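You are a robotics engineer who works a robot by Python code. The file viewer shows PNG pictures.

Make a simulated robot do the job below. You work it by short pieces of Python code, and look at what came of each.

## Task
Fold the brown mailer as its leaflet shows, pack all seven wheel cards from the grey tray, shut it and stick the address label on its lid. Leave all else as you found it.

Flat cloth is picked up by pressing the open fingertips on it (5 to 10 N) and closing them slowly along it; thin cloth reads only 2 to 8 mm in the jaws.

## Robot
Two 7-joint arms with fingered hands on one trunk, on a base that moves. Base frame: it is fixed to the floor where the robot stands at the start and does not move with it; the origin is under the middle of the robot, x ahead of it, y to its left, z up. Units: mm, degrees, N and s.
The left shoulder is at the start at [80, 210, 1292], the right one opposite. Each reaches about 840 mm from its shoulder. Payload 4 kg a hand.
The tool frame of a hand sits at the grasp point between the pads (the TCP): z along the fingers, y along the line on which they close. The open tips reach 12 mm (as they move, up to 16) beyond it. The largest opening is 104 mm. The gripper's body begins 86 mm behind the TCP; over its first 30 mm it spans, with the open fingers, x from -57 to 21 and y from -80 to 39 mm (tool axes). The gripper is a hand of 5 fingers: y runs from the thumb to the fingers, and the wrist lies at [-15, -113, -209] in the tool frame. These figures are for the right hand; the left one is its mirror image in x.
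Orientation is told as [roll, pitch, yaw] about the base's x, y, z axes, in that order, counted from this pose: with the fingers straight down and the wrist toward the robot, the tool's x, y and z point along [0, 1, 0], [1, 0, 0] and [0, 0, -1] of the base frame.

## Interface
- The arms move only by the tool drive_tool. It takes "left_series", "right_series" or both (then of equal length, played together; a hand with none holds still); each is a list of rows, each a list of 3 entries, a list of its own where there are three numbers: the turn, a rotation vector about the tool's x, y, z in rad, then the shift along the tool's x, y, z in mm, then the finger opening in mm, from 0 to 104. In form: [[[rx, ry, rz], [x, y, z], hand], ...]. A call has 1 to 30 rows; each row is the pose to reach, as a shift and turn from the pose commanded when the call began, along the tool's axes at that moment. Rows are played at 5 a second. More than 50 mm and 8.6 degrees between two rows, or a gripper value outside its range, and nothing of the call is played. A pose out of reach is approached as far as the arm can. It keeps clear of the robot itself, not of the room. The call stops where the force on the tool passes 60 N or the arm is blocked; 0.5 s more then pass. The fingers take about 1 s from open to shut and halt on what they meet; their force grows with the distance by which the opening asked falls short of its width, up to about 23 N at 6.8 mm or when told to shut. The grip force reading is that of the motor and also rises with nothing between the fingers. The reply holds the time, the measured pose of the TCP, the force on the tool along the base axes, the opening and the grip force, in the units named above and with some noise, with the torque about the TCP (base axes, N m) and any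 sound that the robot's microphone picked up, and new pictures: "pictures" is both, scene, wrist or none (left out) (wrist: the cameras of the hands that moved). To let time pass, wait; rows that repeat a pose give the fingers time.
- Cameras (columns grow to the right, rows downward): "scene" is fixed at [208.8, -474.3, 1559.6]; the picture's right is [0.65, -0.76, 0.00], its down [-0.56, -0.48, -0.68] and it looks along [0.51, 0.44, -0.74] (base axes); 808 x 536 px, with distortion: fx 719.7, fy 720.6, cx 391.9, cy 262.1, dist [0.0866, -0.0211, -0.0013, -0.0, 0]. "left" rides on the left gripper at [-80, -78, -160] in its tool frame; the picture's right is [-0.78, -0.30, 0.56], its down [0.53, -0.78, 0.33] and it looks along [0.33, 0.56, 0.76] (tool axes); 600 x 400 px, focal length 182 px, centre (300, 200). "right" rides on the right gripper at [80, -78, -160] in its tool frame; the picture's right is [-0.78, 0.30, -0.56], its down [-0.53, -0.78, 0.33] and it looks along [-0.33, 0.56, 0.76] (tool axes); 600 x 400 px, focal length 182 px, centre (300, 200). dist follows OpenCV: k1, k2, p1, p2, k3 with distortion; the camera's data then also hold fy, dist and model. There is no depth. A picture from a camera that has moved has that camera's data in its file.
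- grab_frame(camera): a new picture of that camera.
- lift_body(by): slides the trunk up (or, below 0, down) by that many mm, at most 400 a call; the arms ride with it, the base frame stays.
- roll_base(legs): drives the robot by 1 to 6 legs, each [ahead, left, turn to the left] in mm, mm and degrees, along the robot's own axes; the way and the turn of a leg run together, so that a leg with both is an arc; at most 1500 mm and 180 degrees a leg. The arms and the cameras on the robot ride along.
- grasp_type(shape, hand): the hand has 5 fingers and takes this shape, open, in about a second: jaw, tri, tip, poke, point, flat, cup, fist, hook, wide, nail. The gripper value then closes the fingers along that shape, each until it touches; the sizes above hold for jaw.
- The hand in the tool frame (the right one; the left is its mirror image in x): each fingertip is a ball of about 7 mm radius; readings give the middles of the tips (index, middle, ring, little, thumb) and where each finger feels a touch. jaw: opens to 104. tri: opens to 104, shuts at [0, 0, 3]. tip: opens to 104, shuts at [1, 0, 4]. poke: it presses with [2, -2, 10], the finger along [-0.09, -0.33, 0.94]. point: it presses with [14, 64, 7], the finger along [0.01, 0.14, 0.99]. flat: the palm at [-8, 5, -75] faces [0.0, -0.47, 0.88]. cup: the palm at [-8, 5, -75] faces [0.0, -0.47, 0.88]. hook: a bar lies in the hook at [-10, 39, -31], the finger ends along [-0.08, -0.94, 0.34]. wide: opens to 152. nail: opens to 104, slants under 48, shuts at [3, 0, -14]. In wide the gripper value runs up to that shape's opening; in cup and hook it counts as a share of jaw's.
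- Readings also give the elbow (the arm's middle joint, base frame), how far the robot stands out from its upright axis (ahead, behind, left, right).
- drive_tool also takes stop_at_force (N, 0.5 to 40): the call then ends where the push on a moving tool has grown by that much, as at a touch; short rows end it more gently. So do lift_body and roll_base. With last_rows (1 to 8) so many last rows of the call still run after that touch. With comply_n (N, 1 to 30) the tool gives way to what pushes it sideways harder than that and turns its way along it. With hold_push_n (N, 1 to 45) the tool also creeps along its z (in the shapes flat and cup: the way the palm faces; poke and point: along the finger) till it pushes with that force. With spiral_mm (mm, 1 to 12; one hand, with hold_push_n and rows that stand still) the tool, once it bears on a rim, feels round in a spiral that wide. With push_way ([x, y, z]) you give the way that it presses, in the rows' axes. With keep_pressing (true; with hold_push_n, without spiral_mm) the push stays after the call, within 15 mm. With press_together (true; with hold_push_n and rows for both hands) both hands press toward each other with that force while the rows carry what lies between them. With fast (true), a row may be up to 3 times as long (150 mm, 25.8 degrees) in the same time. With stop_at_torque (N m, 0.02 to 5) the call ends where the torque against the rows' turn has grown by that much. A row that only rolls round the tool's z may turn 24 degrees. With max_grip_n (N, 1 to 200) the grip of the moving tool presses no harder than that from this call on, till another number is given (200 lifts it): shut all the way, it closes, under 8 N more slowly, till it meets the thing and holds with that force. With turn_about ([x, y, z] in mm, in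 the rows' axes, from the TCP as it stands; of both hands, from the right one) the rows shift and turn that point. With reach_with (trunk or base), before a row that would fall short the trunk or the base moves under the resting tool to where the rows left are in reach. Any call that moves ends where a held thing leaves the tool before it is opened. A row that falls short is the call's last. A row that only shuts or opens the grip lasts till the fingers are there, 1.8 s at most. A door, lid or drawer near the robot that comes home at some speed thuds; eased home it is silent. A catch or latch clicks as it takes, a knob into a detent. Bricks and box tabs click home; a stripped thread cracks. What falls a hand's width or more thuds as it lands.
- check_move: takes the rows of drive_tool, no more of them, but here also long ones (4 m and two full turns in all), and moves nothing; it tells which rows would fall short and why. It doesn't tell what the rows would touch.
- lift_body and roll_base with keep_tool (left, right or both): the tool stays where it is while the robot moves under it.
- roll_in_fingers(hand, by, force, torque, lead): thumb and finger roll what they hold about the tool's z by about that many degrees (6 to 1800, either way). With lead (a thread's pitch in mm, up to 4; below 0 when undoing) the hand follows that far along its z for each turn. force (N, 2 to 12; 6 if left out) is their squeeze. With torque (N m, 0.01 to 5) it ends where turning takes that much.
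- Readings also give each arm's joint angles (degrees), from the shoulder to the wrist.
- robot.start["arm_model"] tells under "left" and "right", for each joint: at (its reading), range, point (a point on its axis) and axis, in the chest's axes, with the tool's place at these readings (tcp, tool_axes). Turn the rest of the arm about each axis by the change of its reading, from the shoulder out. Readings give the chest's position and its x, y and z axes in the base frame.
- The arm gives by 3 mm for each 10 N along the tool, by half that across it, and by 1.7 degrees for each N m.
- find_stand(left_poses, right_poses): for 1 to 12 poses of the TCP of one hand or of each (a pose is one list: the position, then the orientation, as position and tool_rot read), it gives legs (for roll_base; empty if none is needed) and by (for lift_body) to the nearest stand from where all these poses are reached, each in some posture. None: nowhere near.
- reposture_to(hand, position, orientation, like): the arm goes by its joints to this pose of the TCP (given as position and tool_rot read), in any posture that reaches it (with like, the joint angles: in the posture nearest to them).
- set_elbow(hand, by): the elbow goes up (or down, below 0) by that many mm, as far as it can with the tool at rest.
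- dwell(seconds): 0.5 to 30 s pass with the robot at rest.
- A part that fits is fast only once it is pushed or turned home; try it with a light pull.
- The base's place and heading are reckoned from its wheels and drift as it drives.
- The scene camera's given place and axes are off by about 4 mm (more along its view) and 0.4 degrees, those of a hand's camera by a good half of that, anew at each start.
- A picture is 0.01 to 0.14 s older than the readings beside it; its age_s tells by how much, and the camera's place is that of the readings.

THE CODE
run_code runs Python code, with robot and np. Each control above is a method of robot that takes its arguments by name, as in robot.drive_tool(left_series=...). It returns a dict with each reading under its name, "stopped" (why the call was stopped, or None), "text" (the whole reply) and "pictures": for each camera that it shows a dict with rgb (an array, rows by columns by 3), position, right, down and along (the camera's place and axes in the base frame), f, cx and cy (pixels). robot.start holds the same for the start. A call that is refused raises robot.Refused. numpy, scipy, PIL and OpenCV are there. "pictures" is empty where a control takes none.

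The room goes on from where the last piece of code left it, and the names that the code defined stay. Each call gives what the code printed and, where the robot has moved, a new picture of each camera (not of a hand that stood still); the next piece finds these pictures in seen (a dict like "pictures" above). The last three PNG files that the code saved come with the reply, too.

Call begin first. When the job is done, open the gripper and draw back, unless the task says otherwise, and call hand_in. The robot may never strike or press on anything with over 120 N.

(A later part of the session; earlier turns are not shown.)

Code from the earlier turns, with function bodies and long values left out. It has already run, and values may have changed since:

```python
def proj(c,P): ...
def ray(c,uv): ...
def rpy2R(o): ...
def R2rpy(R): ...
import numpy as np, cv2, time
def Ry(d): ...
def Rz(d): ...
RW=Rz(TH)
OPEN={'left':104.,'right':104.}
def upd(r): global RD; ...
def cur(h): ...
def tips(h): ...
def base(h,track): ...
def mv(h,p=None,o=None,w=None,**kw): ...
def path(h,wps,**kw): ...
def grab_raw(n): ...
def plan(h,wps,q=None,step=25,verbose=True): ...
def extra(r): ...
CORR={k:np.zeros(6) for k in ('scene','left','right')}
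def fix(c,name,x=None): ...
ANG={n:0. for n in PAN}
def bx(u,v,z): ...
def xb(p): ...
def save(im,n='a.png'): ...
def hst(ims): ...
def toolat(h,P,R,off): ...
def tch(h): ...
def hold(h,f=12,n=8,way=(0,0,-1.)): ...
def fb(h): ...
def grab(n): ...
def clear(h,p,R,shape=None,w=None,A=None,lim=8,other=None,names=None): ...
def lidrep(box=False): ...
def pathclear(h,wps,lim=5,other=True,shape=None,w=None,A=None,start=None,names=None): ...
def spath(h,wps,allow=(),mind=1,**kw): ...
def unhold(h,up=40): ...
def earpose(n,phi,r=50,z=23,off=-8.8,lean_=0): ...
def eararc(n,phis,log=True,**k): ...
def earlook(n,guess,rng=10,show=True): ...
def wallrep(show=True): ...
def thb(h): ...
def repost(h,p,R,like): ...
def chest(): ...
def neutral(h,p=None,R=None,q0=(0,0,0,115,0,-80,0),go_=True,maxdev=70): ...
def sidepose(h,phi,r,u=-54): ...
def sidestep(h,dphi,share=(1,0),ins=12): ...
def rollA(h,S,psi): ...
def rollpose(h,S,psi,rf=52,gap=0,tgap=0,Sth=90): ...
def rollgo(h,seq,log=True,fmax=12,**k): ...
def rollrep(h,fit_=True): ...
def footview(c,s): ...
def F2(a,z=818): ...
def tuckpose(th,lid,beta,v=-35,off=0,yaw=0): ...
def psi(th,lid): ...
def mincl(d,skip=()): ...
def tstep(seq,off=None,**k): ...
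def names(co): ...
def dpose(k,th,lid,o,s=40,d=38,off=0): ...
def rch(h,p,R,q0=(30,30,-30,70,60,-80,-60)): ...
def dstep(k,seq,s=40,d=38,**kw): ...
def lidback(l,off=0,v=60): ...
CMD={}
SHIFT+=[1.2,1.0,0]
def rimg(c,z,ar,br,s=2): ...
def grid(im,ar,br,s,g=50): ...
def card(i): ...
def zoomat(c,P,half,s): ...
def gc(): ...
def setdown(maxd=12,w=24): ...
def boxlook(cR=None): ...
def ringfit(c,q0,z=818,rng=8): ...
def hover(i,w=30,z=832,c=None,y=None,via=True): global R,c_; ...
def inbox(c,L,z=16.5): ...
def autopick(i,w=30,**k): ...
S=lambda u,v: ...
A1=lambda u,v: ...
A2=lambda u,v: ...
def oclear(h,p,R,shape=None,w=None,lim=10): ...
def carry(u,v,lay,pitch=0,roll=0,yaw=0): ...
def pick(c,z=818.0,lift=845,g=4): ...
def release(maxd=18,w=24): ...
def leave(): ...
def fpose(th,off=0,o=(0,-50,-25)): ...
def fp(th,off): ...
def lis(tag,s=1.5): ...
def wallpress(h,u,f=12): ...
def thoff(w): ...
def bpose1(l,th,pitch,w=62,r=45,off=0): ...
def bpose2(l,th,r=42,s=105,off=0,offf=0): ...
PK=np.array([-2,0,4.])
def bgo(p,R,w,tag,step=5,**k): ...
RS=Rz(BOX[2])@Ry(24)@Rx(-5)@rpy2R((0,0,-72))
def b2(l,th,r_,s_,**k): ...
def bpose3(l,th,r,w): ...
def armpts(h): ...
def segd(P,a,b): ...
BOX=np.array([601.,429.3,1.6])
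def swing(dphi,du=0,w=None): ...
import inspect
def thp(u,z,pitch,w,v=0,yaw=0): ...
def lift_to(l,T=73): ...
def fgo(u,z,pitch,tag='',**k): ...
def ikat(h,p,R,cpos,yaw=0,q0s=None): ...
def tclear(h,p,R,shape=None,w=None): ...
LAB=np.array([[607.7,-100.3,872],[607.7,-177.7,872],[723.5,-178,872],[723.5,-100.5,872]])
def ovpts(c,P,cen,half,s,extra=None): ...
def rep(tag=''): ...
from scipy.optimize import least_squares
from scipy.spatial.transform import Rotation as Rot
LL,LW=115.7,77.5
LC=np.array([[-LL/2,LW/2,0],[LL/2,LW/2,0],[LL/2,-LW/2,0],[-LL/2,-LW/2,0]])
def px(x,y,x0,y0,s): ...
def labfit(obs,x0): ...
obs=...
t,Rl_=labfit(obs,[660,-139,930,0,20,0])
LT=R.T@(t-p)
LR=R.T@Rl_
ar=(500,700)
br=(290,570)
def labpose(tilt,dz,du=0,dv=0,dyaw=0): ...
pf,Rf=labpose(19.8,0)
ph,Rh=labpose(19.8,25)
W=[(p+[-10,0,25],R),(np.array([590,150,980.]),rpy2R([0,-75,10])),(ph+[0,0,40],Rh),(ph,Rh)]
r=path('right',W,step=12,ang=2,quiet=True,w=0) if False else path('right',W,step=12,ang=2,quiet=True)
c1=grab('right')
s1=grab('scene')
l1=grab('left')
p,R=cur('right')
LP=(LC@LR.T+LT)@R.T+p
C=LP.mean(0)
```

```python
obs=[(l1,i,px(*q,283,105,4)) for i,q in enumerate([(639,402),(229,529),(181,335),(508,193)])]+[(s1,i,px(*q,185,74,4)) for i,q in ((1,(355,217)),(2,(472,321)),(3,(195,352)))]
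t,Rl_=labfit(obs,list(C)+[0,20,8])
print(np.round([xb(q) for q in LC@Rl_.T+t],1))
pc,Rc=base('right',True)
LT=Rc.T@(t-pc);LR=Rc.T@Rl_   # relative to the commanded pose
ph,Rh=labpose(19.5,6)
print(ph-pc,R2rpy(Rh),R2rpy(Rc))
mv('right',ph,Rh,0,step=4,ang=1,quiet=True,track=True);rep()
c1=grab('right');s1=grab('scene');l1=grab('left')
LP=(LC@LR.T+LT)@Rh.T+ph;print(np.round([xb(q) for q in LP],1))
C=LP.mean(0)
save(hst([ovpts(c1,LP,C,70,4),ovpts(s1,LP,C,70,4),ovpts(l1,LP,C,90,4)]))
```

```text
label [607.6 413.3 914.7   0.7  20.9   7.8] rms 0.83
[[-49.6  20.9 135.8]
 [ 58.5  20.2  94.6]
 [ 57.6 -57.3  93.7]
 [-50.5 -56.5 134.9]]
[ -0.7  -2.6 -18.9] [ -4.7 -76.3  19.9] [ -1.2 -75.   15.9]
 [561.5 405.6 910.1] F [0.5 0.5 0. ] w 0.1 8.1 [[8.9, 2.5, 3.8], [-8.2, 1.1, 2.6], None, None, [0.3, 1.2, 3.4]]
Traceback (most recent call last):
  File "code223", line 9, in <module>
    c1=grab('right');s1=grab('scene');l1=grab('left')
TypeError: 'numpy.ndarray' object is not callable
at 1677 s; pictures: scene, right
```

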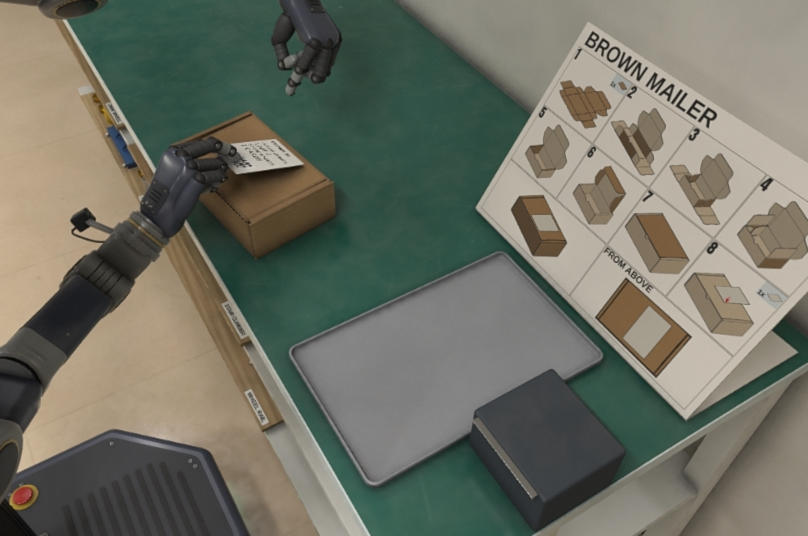

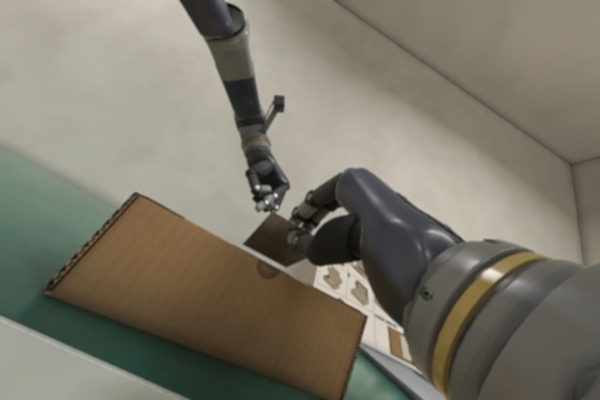

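```python
import dis,types,gc
dis.dis(grab)
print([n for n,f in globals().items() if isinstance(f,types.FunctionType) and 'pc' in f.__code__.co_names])
cand=[o for o in gc.get_objects() if isinstance(o,types.FunctionType) and o.__name__=='pc'];print(cand)
print({k:(v if k!='rgb' else v.shape) for k,v in s1.items()})
print({k:(v if k!='rgb' else v.shape) for k,v in l1.items()})
raw=robot.grab_frame(camera='scene')['pictures']['scene'];print({k:(v if k!='rgb' else v.shape) for k,v in raw.items()})
raw=robot.grab_frame(camera='left')['pictures']['left'];print({k:(v if k!='rgb' else v.shape) for k,v in raw.items()})
print('SHIFT',SHIFT,'CORR',CORR,'RW',RW)
```

```text
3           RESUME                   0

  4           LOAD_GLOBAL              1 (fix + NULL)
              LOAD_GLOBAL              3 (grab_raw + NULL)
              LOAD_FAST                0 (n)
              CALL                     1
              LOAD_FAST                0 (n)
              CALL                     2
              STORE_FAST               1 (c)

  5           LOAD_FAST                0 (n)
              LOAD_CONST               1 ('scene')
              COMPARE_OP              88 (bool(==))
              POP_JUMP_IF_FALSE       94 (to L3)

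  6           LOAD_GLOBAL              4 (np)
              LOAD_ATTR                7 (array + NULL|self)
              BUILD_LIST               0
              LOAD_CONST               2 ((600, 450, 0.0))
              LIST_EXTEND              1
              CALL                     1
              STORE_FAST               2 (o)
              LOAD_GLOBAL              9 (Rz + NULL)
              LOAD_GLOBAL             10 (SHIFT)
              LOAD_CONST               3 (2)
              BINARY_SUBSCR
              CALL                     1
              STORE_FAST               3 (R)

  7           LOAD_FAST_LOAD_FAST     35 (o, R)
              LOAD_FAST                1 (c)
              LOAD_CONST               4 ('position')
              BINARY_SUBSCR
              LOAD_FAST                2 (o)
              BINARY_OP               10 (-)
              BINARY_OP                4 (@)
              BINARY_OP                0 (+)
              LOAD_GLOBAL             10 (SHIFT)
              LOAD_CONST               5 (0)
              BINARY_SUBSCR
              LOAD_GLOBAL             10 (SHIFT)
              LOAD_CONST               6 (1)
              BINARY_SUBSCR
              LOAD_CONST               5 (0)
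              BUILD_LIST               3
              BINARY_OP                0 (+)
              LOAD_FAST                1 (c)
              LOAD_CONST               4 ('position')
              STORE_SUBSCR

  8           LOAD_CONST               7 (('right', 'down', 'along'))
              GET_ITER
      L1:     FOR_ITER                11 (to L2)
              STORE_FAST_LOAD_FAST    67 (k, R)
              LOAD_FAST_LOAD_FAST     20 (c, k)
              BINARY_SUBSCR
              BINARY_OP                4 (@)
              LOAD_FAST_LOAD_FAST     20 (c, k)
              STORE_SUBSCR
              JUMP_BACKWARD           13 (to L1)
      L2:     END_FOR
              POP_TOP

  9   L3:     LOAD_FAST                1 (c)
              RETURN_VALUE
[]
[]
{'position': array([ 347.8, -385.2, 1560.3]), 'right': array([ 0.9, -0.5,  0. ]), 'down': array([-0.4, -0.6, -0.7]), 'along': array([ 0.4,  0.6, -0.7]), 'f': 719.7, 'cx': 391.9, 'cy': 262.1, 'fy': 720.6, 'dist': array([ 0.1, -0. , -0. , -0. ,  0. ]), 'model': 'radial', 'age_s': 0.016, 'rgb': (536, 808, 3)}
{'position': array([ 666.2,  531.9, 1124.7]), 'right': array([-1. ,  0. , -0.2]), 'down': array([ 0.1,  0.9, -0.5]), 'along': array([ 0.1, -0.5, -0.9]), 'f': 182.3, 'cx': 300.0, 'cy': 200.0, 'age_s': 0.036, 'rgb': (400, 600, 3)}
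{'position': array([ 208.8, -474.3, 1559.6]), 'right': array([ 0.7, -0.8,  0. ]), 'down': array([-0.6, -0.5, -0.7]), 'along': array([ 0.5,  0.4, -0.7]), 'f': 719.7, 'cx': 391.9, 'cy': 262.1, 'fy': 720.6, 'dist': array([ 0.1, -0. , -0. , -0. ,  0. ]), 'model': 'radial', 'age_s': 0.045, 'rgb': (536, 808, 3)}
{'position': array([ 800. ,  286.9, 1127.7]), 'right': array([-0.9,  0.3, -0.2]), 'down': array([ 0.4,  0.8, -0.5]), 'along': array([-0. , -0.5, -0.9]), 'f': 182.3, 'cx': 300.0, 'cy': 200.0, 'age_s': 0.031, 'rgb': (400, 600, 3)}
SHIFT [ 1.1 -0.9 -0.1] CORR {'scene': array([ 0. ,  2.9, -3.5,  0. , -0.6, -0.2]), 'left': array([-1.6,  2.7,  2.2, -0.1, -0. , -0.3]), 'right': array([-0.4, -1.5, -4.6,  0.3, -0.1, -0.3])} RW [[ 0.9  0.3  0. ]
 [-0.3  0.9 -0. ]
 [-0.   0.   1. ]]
at 1677 s; pictures: none, as the robot has not moved
```

```python
def uses(code,n): return n in code.co_names or any(uses(k,n) for k in code.co_consts if isinstance(k,types.CodeType))
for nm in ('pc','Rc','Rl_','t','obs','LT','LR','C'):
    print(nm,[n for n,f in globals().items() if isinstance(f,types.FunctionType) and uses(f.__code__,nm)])
print(type(fix),type(grab_raw))
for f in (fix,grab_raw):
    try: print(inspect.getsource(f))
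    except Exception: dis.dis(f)
```

```text
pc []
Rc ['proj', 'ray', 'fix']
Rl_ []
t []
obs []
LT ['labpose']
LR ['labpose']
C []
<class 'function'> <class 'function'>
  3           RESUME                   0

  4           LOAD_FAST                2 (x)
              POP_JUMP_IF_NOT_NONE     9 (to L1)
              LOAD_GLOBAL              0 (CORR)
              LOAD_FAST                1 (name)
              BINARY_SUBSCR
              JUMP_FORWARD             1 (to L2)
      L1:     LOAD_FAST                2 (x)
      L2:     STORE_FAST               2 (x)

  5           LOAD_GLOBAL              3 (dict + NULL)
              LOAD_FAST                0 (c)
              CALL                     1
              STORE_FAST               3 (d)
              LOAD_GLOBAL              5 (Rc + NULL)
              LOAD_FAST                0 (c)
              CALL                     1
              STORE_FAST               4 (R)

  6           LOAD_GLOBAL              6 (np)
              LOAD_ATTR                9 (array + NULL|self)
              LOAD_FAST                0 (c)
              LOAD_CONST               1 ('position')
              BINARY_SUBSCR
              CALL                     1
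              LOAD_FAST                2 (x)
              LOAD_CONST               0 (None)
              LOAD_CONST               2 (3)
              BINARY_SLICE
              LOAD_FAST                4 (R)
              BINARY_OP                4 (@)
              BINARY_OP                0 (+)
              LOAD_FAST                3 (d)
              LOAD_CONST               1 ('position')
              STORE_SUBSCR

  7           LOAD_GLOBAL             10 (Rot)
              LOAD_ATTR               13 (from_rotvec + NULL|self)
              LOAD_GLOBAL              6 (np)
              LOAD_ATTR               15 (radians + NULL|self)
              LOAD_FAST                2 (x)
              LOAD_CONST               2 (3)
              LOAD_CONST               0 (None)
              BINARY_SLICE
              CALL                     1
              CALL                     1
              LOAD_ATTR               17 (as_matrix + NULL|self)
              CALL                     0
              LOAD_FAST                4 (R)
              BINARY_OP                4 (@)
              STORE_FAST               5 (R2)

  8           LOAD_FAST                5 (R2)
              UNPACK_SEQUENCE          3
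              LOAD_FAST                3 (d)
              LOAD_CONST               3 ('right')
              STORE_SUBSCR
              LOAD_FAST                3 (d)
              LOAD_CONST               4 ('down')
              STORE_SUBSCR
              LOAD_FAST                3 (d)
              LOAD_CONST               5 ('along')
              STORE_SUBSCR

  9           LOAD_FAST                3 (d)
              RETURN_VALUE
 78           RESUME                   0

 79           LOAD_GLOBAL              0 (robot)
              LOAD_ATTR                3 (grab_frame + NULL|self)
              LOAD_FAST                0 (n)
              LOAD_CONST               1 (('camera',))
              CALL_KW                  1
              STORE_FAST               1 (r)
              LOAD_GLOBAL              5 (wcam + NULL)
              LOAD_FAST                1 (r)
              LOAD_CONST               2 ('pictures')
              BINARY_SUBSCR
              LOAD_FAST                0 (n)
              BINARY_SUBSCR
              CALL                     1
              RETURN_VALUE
at 1677 s; pictures: none, as the robot has not moved
```

```python
def Rc(c): return np.array([c['right'],c['down'],c['along']],float)
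c1=grab('right');s1=grab('scene');l1=grab('left')
LP=(LC@LR.T+LT)@Rh.T+ph;print(np.round([xb(q) for q in LP],1))
C=LP.mean(0)
BC=np.array([bx(u,v,71.5) for u,v in ((71.1,110.3),(71.1,-110.3),(-71.1,-110.3),(-71.1,110.3))])
save(hst([ovpts(c1,LP,C,70,4),ovpts(s1,LP,C,70,4,BC),ovpts(l1,LP,C,100,4,BC)]))
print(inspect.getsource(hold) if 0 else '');dis.dis(hold)
print(RS,xb(tips('left')[0]),R2rpy(cur('left')[1]))
```

```text
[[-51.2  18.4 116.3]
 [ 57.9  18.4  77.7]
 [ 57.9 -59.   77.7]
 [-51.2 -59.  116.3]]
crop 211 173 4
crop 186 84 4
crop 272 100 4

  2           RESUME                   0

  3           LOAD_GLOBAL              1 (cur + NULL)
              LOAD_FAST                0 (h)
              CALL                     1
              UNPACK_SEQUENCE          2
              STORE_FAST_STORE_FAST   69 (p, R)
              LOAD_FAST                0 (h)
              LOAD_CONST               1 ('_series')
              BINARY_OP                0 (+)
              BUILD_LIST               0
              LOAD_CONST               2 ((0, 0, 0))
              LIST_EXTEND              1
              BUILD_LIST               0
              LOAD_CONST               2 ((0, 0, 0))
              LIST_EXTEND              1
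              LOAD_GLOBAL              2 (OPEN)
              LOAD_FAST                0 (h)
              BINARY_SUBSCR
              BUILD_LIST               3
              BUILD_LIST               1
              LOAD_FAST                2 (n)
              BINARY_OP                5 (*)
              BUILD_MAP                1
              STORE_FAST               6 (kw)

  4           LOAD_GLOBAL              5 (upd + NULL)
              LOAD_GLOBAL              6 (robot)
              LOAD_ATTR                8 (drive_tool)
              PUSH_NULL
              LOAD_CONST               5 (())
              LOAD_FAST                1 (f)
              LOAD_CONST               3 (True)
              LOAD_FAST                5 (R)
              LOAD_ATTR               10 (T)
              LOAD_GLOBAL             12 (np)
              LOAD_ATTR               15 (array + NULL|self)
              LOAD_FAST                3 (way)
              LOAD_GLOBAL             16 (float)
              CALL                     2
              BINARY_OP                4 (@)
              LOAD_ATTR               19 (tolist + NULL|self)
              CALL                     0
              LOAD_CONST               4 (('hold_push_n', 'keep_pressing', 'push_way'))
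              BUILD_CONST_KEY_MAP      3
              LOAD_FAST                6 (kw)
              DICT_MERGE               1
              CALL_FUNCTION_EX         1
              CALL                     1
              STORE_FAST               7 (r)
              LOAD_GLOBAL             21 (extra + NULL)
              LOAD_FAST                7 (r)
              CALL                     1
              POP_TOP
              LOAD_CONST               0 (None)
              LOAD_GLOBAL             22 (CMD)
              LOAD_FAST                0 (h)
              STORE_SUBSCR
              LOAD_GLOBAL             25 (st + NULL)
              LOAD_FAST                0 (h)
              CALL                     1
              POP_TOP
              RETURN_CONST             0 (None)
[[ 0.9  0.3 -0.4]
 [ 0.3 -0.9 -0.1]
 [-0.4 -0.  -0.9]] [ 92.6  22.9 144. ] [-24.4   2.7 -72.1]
at 1677 s; pictures: a.png
```

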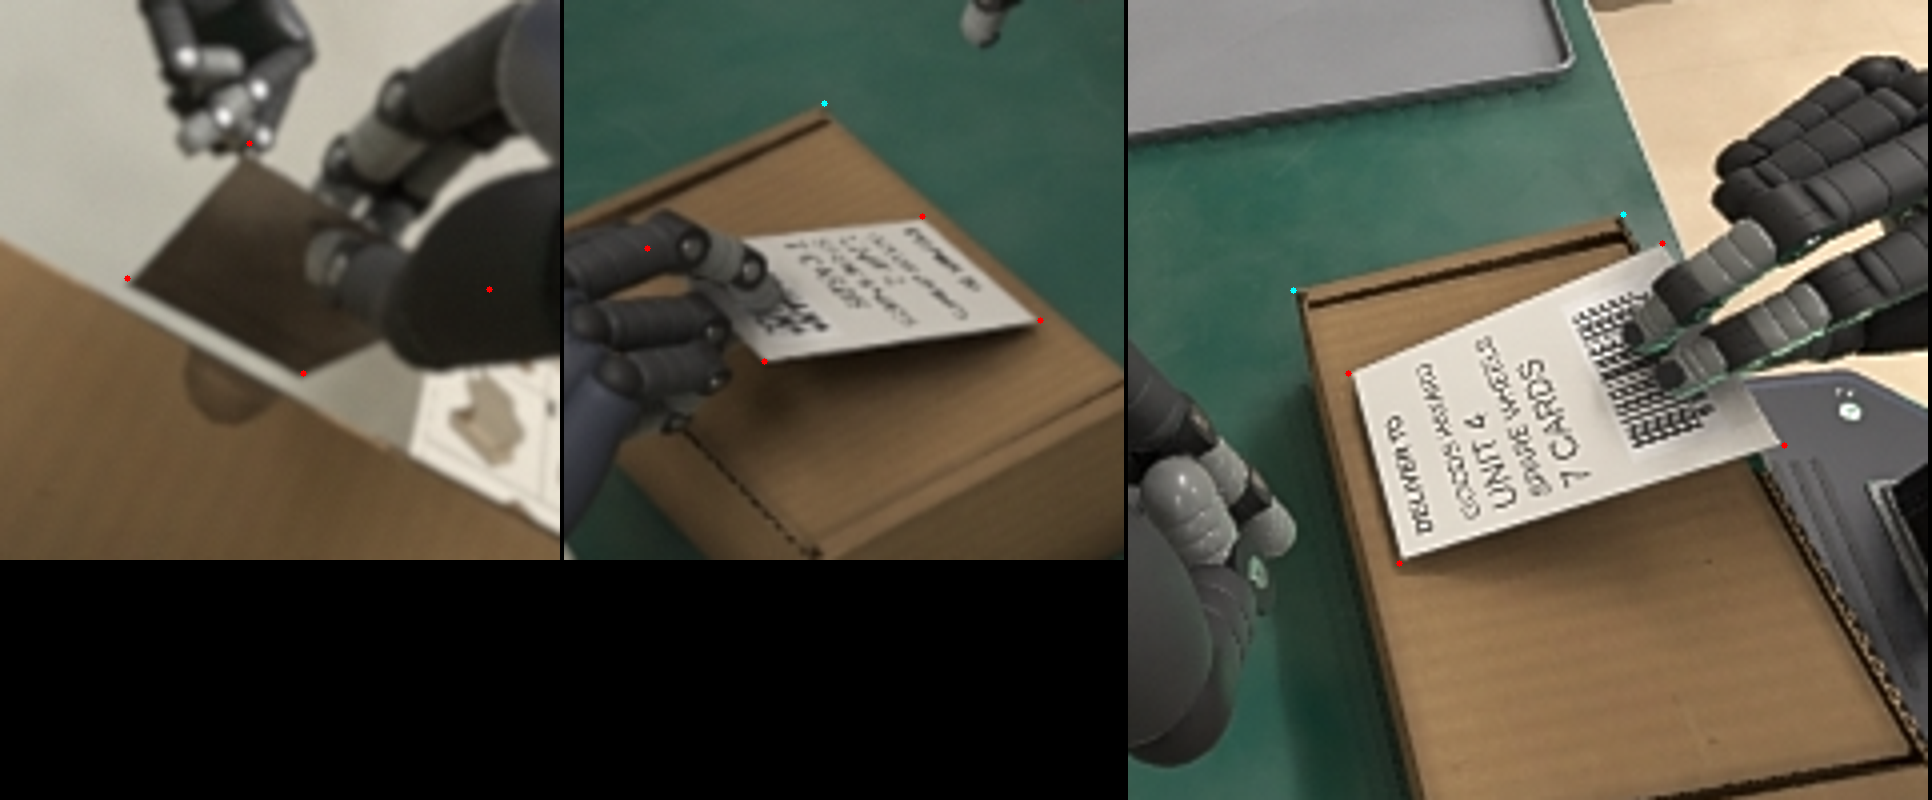

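```python
ph,Rh=labpose(19.5,-1,du=0.3)
mv('right',ph,Rh,0,step=2,ang=1,quiet=True,track=True);rep()
Rk=base('left',True)[1]
def lpose(u,v,z): return toolat('left',bx(u,v,z),Rk,PK),Rk
W=[lpose(48.5,-20,130),lpose(48.5,-20,92)]
print(clear('left',*lpose(48.5,-20,83),other=True,lim=25))
spath('left',W,step=8,quiet=True,stop_at_force=5)
print(xb(tips('left')[0]),tch('left'))
z=xb(tips('left')[0])[2]
for i in range(10):
    p,R=base('left',True);mv('left',p+[0,0,-3 if i==0 else -1.2],R,step=2,quiet=True,track=True)
    print(np.round(xb(tips('left')[0]),1),tch('left'),fb('left'))
    if tch('left'): break
c1=grab('right');s1=grab('scene');l1=grab('left')
LP=(LC@LR.T+LT)@Rh.T+ph;C=LP.mean(0)
save(hst([ovpts(c1,LP,C,70,4),ovpts(s1,LP,C,70,4,BC),ovpts(l1,LP,C,100,4,BC)]))
```

```text
[562.4 403.9 902.6] F [ 0.7 -0.4  0. ] w 0.1 8.0 [[8.9, 2.3, 2.2], [-8.1, 0.6, 2.4], None, None, [0.5, 0.8, 2.7]]
{'index-B': 16, 'index-lid': 5}
[ 47.1 -21.3  90.9] {}
[ 46.5 -20.2  89. ] {} [-0.5 -0.3 -0.3]
[ 47.8 -21.2  88.8] {} [-0.5 -0.1  0.6]
[ 47.9 -20.7  85.4] {} [0.3 0.4 0.2]
[ 47.1 -20.5  85. ] {} [ 0.2 -0.1 -0.2]
[ 47.6 -19.   83.6] {} [-0.2  0.3 -1. ]
[ 47.7 -20.   81.8] {} [ 0.2 -1.   0.1]
[ 46.8 -19.   82.1] {} [0.3 0.3 0.2]
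[ 47.5 -18.9  82.4] {0: [43.3, -23.3, 75.2]} [0.3 0.1 2.9]
crop 211 173 4
crop 187 88 4
crop 252 120 4
at 1689 s; pictures: scene, right, left, a.png
```

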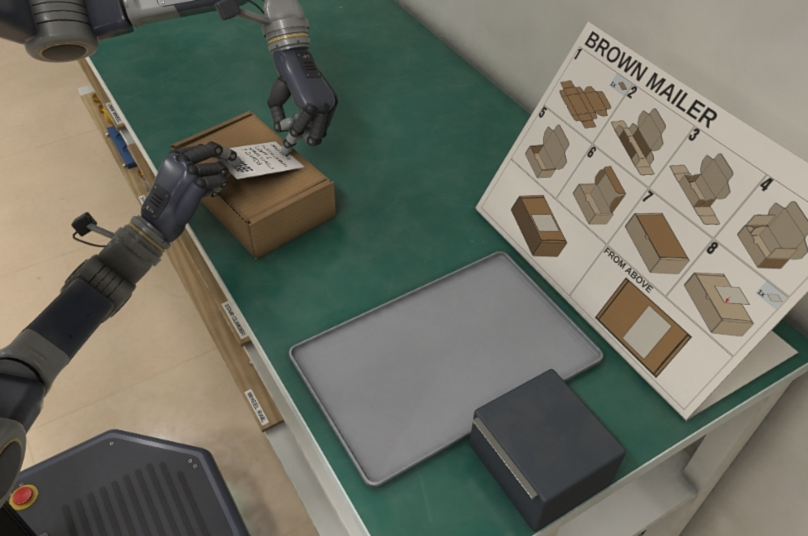

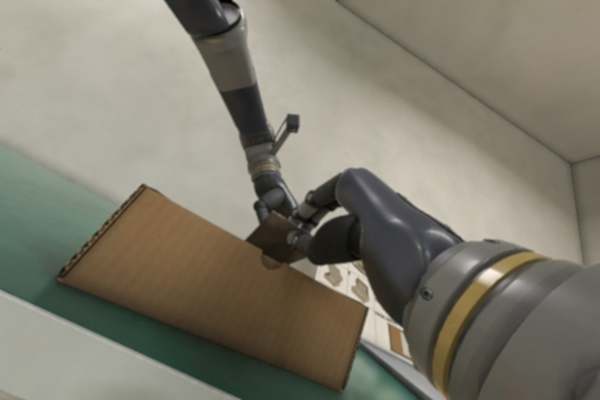

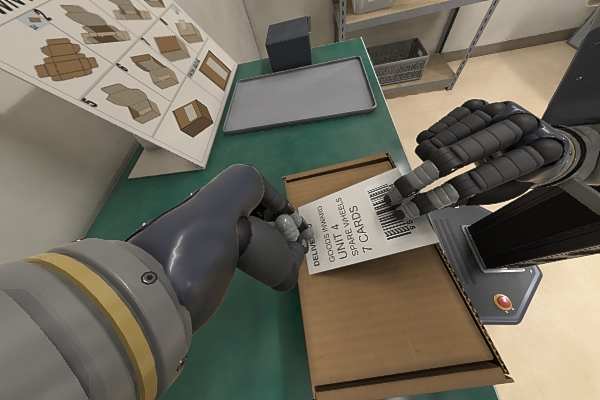

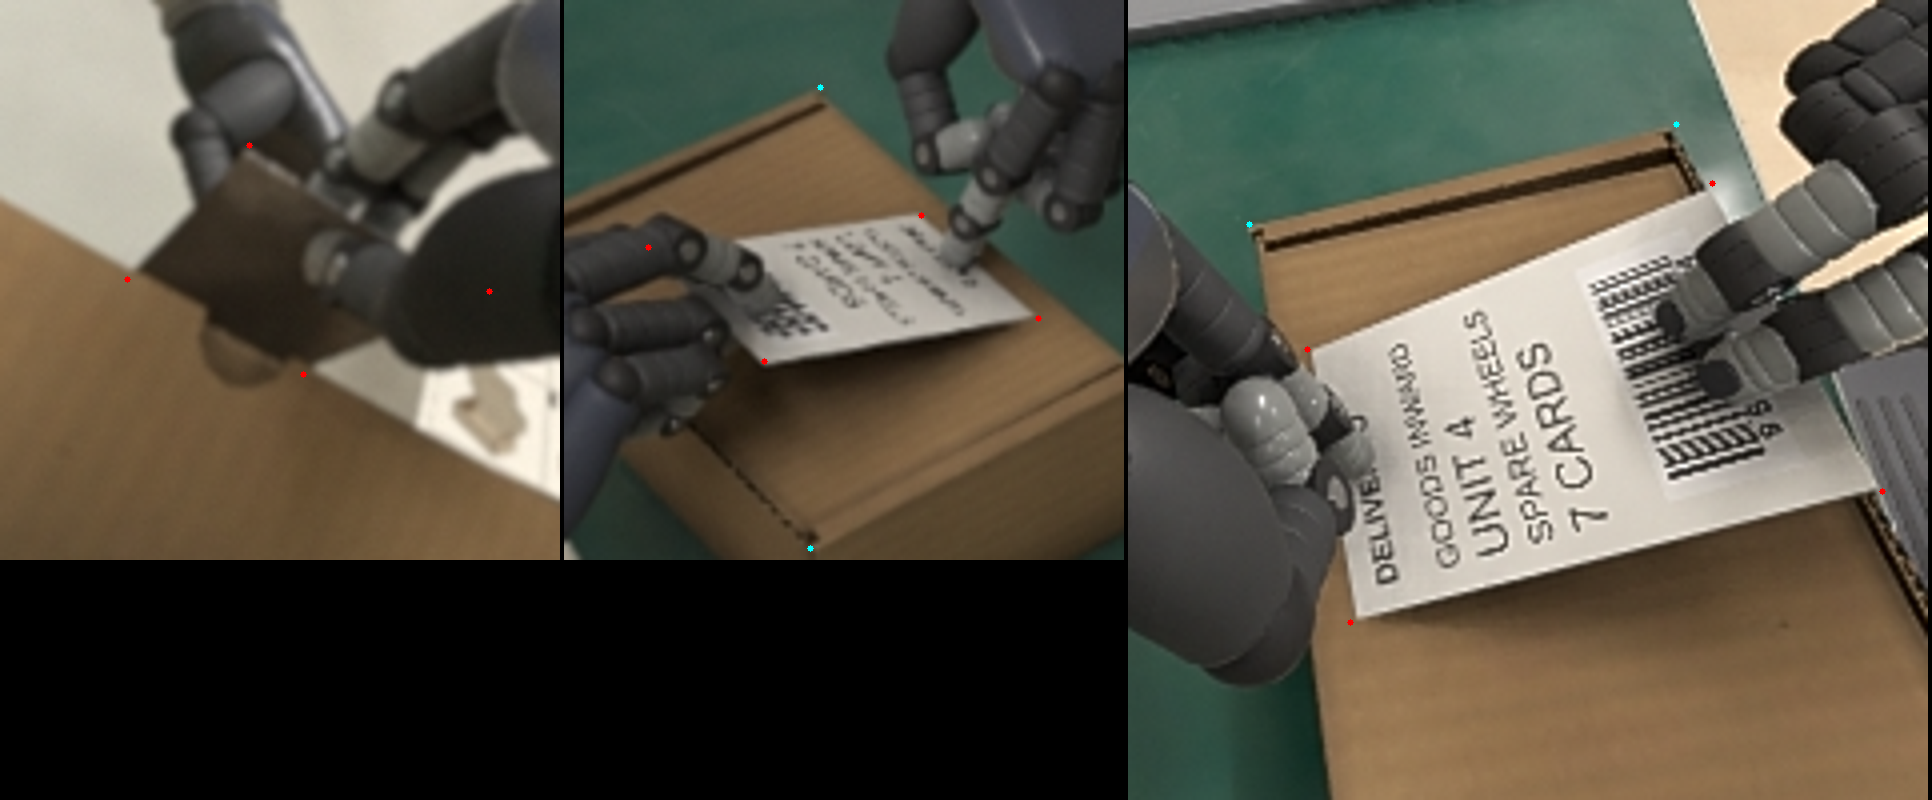

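```python
hold('left',3,5)
p,R=base('right',True)
r=mv('right',p+[0,0,3],R,8,quiet=True,track=True);rep('open');print(fb('left'),tch('left'),np.round([xb(q) for q in tips('right')[[0,1,4]]],1).tolist())
s2=grab('scene');l2=grab('left')
U=Rz(BOX[2])@np.array([1.,0,0])
for du,dz in ((-8,0),(-8,0),(-20,3)):
    p,R=base('right',True);r=mv('right',p+U*du+[0,0,dz],R,8,step=4,quiet=True,track=True);rep(du);print('   L',fb('left'),tch('left'),r['stopped'])
s1=grab('scene');l1=grab('left')
LF=np.array([bx(u,v-20.3,71.7-(57.8-u)*0.035) for u,v,_ in LC])
save(hst([ovpts(l2,LF,C,100,3,BC),ovpts(s1,LF,C,75,4,BC),ovpts(l1,LF,C,100,3,BC)]))
```

```text
L p [654.7 418.7 882.1] o [-24.2   3.1 -72.1] F [-0.6 -0.   3. ] w 0.1 g 0.0 poke q [ 29  52 -55  59  81 -91 -46] {'touch': [[-5.2, 5.4, 11.1], None, None, None, None]}
open [560.9 404.2 906.1] F [-0.6 -0.2  0. ] w 5.1 0.0 None
[0.7 0.5 2.4] {0: [43.0, -26.7, 74.5]} [[-37.9, -10.6, 115.1], [-36.6, -27.0, 115.0], [-42.6, -20.8, 95.6]]
-8 [553.3 403.9 905.5] F [-0.1 -0.1 -0.7] w 7.8 0.0 None
   L [ 0.8 -0.   2.6] {0: [43.9, -26.3, 75.8]} None
-8 [544.7 402.7 906.6] F [ 0.6 -0.4  0.2] w 8.4 0.1 None
   L [-0.6 -0.5  4.2] {0: [44.7, -24.2, 74.3]} None
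-20 [526.6 399.4 908.6] F [-0.3 -0.6  0.3] w 7.3 0.1 None
   L [-1.2  0.7  3. ] {0: [51.7, -21.1, 70.6]} None
crop 252 120 3
crop 182 83 4
crop 251 119 3
at 1696 s; pictures: scene, right, a.png
```

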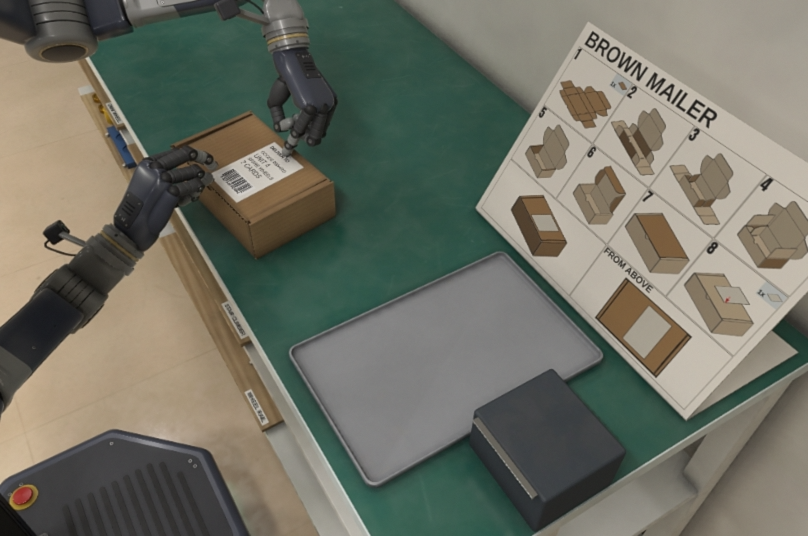

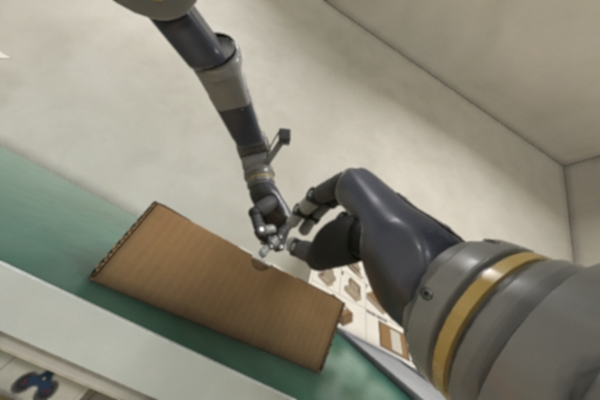

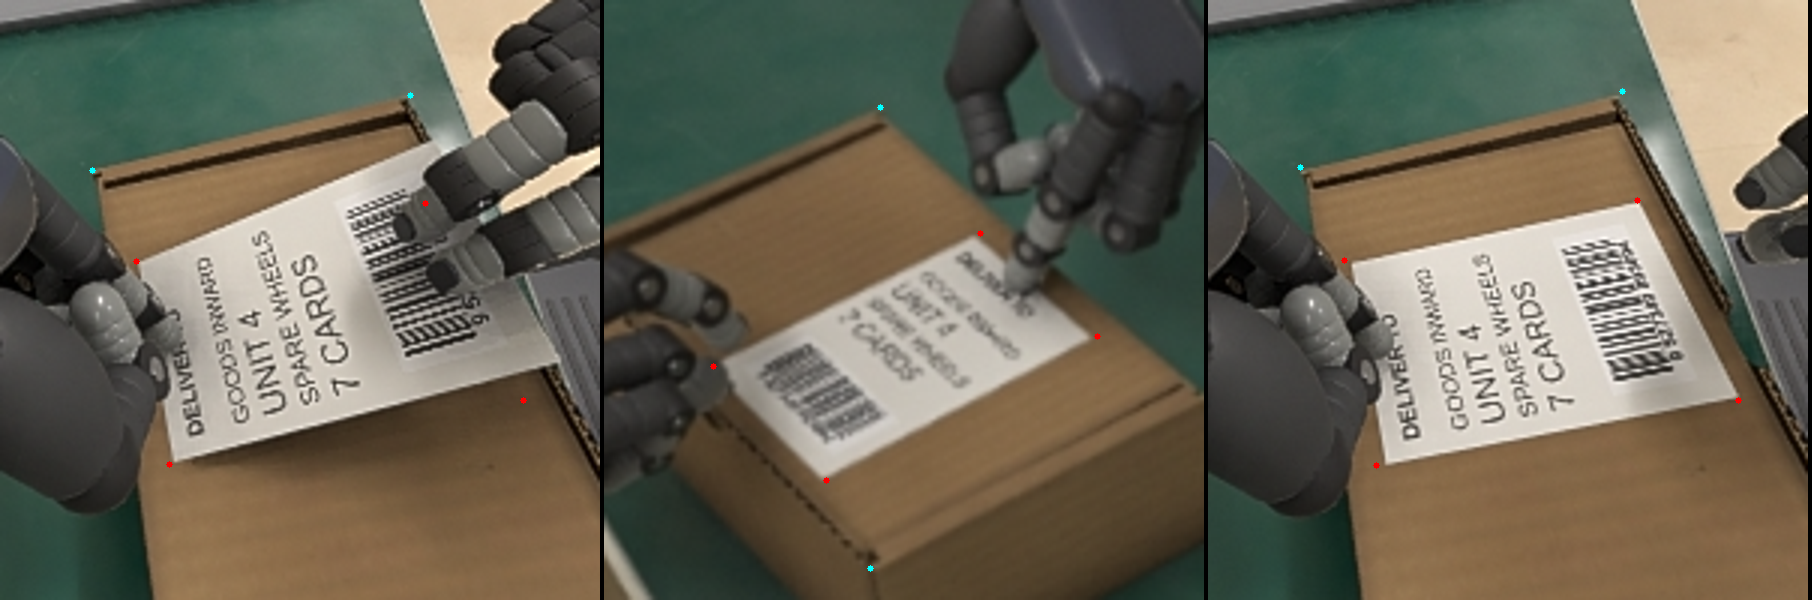

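```python
p,R=base('right',True)
W=[(p+[-5,-10,50],R),(np.array([540,200,990.]),rpy2R([0,-70,8]))]
spath('right',W,step=15,ang=3,quiet=True)
print(fb('left'),tch('left'))
hold('left',10,10)
print(np.round(xb(tips('left')[0]),1),fb('left'),tch('left'))
def lpress(u,v,f=10,n=9):
    z0=71.7-(57.8-u)*0.035+7.5
    p,R=cur('left');q=xb(tips('left')[0])
    path('left',[(p+[0,0,4],Rk),lpose(q[0],q[1],92),lpose(u,v,90),lpose(u,v,z0+0.5)],step=6,quiet=True)
    hold('left',f,n)
    print('   at',np.round(xb(tips('left')[0]),1),fb('left'),tch('left'))
lpress(0,-20.3)
s1=grab('scene');l1=grab('left')
save(hst([ovpts(s1,LF,C,75,5,BC),ovpts(l1,LF,C,125,3,BC)]))
```

```text
[0.6 0.2 3.1] {0: [50.9, -22.0, 70.3]}
L p [655.5 416.8 877.7] o [-24.1   3.  -72. ] F [ 0.6 -1.6 10.4] w 0.1 g 0.1 poke q [ 28  52 -55  58  81 -90 -47] {'touch': [[2.2, -6.4, 6.8], None, None, None, None]}
[ 47.6 -15.   79.4] [ 0.3 -1.7 10.4] {0: [50.1, -15.0, 70.9]}
L p [608.6 411.9 879.7] o [-24.6   3.  -71.7] F [-1.4 -0.7 10.8] w 0.1 g 0.1 poke q [ 35  45 -56  72  77 -93 -41] {'touch': [[3.1, 2.9, 10.6], None, None, None, None]}
   at [  1.7 -19.9  77.7] [-1.4 -0.5 10.8] {0: [3.7, -22.2, 68.6]}
crop 182 83 5
crop 178 103 3
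at 1708 s; pictures: scene, right, left, a.png
```

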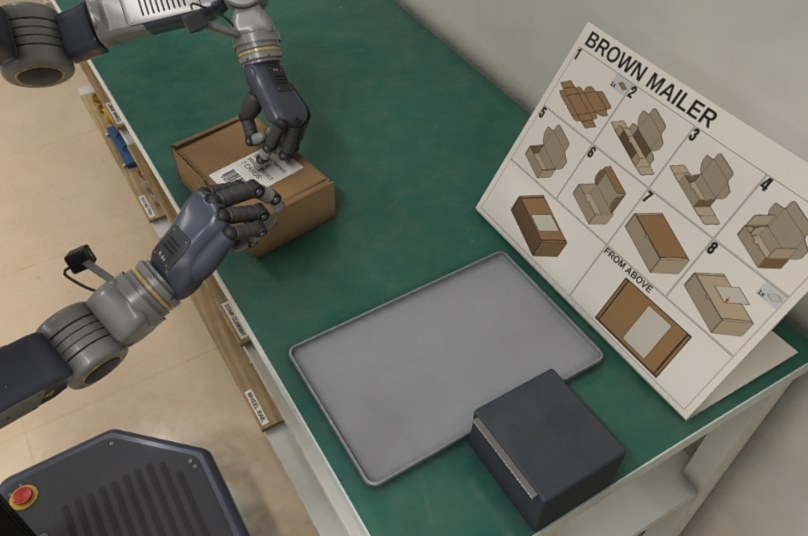

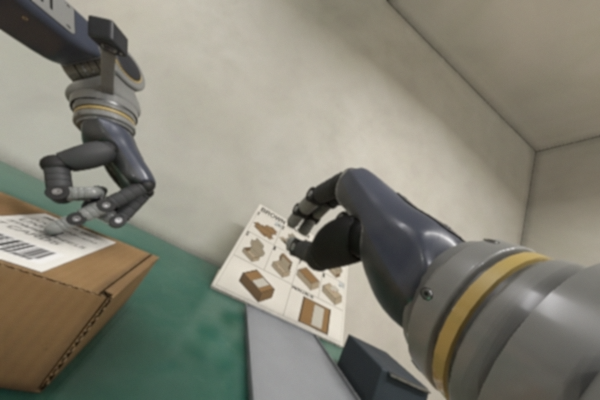

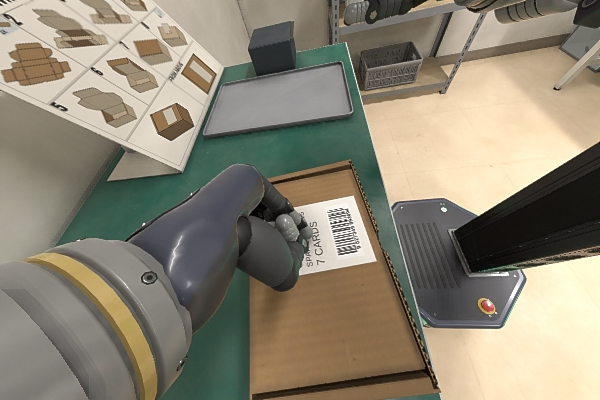

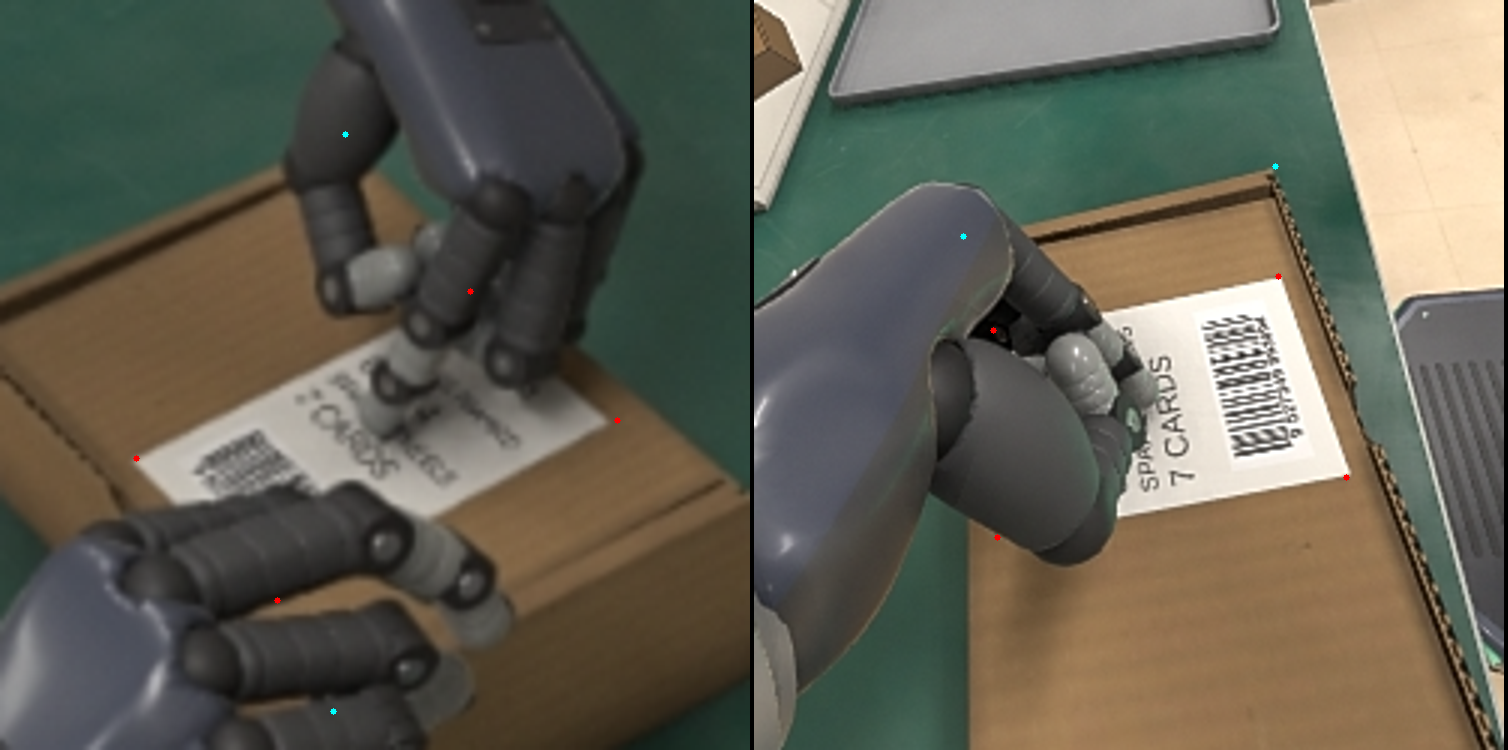

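```python
spath('right',[(np.array([520,30,1010.]),rpy2R([0,-62,0]))],step=20,ang=3,quiet=True)
import io,contextlib
for u,v in [(-22,-20),(-45,-21),(-45,6),(0,6),(45,6),(45,-48),(0,-48),(-45,-48),(22,-20)]:
    d=clear('left',*lpose(u,v,77.5),other=True,lim=4)
    b=io.StringIO()
    with contextlib.redirect_stdout(b): lpress(u,v,f=9,n=9)
    print((u,v),d,[l for l in b.getvalue().split('\n') if l.startswith('   at') or 'heard' in l or 'stop' in l.lower()])
p,R=cur('left');path('left',[(p+[0,0,8],Rk),lpose(90,20,150)],step=8,quiet=True)
s1=grab('scene');l1=grab('left')
save(hst([ovpts(s1,LF,bx(0,0,60),95,4,BC),ovpts(l1,LF,bx(0,0,70),125,3,BC)]))
```

```text
(-22, -20) {'index-lid': 3} ['   at [-23.7 -21.1  77.1] [ 0.4 -1.   9.3] {0: [-22.9, -21.0, 67.4]}']
(-45, -21) {'index-lid': 4} ['   at [-44.2 -18.1  74.7] [ 0.2 -1.8  8.5] {0: [-42.9, -21.6, 67.2]}']
(-45, 6) {'index-lid': 4} ['   at [-44.3   5.   75.1] [-1.4 -1.  11.3] {0: [-42.0, 4.0, 68.6]}']
(0, 6) {'index-lid': 2} ['   at [ 0.7  8.2 78.4] [-0.7  1.3  7.8] {0: [1.5, 5.1, 71.1]}']
(45, 6) {'index-lid': 0} ['   at [45.9  6.8 79.7] [-1.4  0.4  8.9] {0: [48.2, 6.2, 69.6]}']
(45, -48) {'index-lid': 0} ['   at [ 45.2 -49.9  78.5] [-1.1  1.3  8.7] {0: [46.7, -49.8, 70.7]}']
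(0, -48) {'index-lid': 2} ['   at [  0.2 -45.6  76.8] [-1.2 -1.1  6.9] {0: [3.7, -48.1, 68.8]}']
(-45, -48) {'index-lid': 4} ['   at [-44.4 -45.   75.6] [ 0.1 -1.4  6.1] {0: [-43.5, -44.2, 67.1]}']
(22, -20) {'index-lid': 1} ['   at [ 21.5 -14.6  78.5] [-0.1  0.9  8.3] {0: [23.0, -16.8, 70.7]}']
crop 155 73 4
crop 250 101 3
at 1767 s; pictures: scene, right, left, a.png
```

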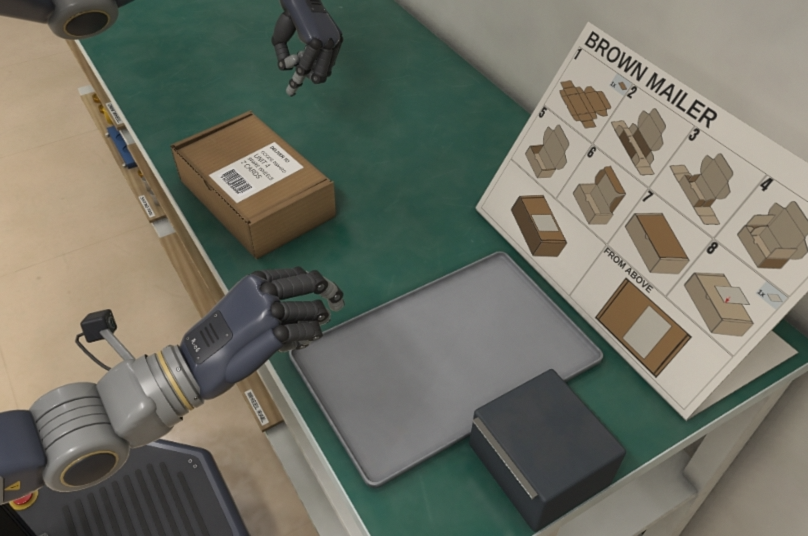

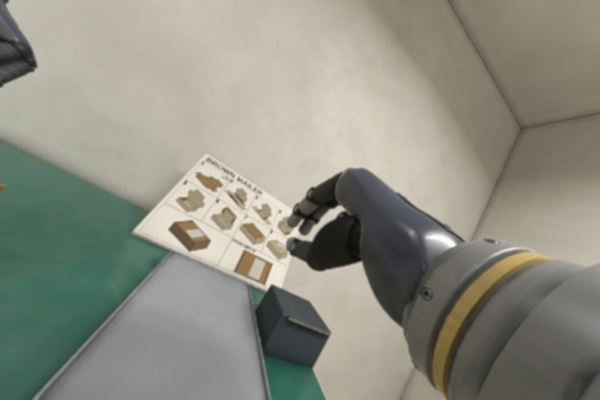

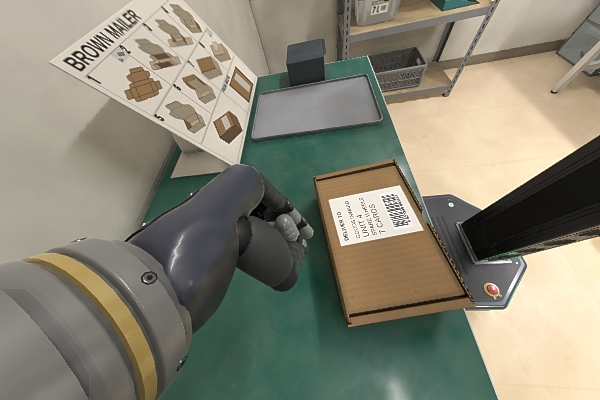

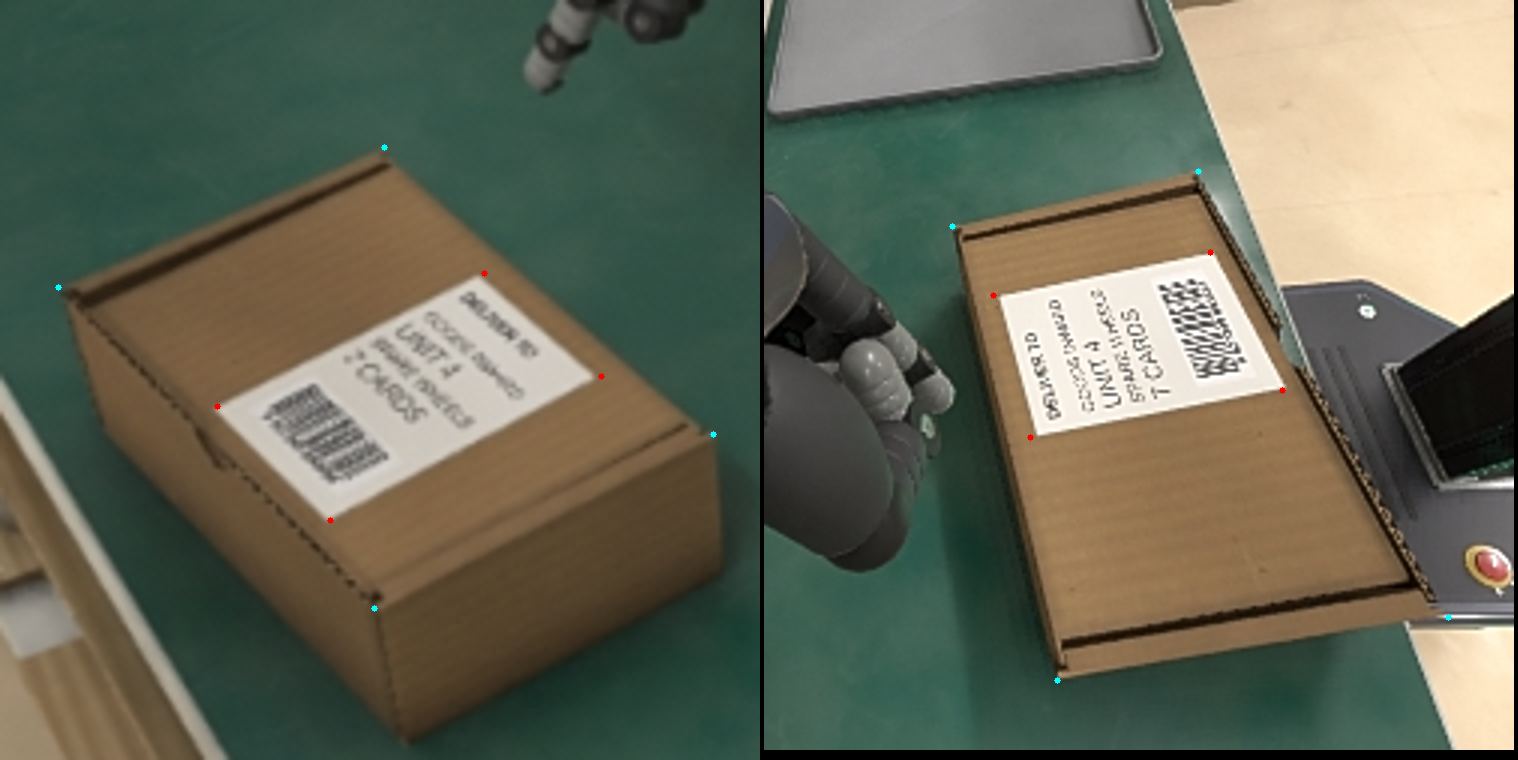

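```python
def labtop(n=4):
    c=grab('scene');c['rgb']=np.mean([c['rgb']]+[grab('scene')['rgb'] for i in range(n)],0).astype(np.uint8)
    us=np.arange(90,-90,-.25);vs=np.arange(130,-130,-.25);V,U_=np.meshgrid(vs,us)
    Q=Rz(BOX[2]);P=np.stack([U_.ravel(),V.ravel(),871.7-(57.8-U_.ravel())*0.035],1)@Q.T+[BOX[0],BOX[1],0]
    uv=proj(c,P).reshape(len(us),len(vs),2).astype(np.float32);im=cv2.remap(c['rgb'],uv[...,0],uv[...,1],cv2.INTER_CUBIC)
    m=((im[...,2]>135)&(abs(U_)<68)&(abs(V)<100)).astype(np.uint8)
    cn=max(cv2.findContours(m,cv2.RETR_EXTERNAL,cv2.CHAIN_APPROX_NONE)[0],key=cv2.contourArea)
    (x,y),(w_,h_),a_=cv2.minAreaRect(cn);print('label centre u,v',round(90-y/4,1),round(130-x/4,1),'size',round(w_/4,1),round(h_/4,1),'angle',round(a_,1));return im
im_a=labtop()
path('left',[lpose(-10,-20,110),lpose(-10,-20,78)],step=8,quiet=True)
hold('left',4,6)
Rk2=cur('left')[1];d=Rk2.T@(Rz(BOX[2])@np.array([1.,0,0]))
rows=[[[0,0,0],(d*k).tolist(),OPEN['left']] for k in (1.5,3,4.5,6,7.5,9)]
r=upd(robot.drive_tool(left_series=rows,hold_push_n=4,push_way=(Rk2.T@np.array([0,0,-1.])).tolist()));extra(r);CMD['left']=None
print(np.round(xb(tips('left')[0]),1),fb('left'),tch('left'))
p,R=cur('left');path('left',[(p+[0,0,10],Rk),lpose(90,20,150)],step=8,quiet=True)
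im_b=labtop();save(np.hstack([im_a,im_b])[:,::1][:, :].copy()[::1,::1] if False else np.vstack([im_a,im_b]))
```

```text
label centre u,v -1.7 -19.9 size 114.8 77.0 angle 89.6
L p [598.  409.8 879.3] o [-24.3   3.1 -72. ] F [-0.9 -1.6  5. ] w 0.1 g 0.1 poke q [ 32  40 -48  75  70 -98 -41] {'touch': [[3.7, 1.1, 9.9], None, None, None, None]}
[  0.8 -16.8  77.9] [ 1.  -0.6  2.6] {0: [3.0, -16.2, 70.1]}
label centre u,v -1.6 -19.9 size 114.8 77.0 angle 89.6
at 1778 s; pictures: scene, left, a.png
```

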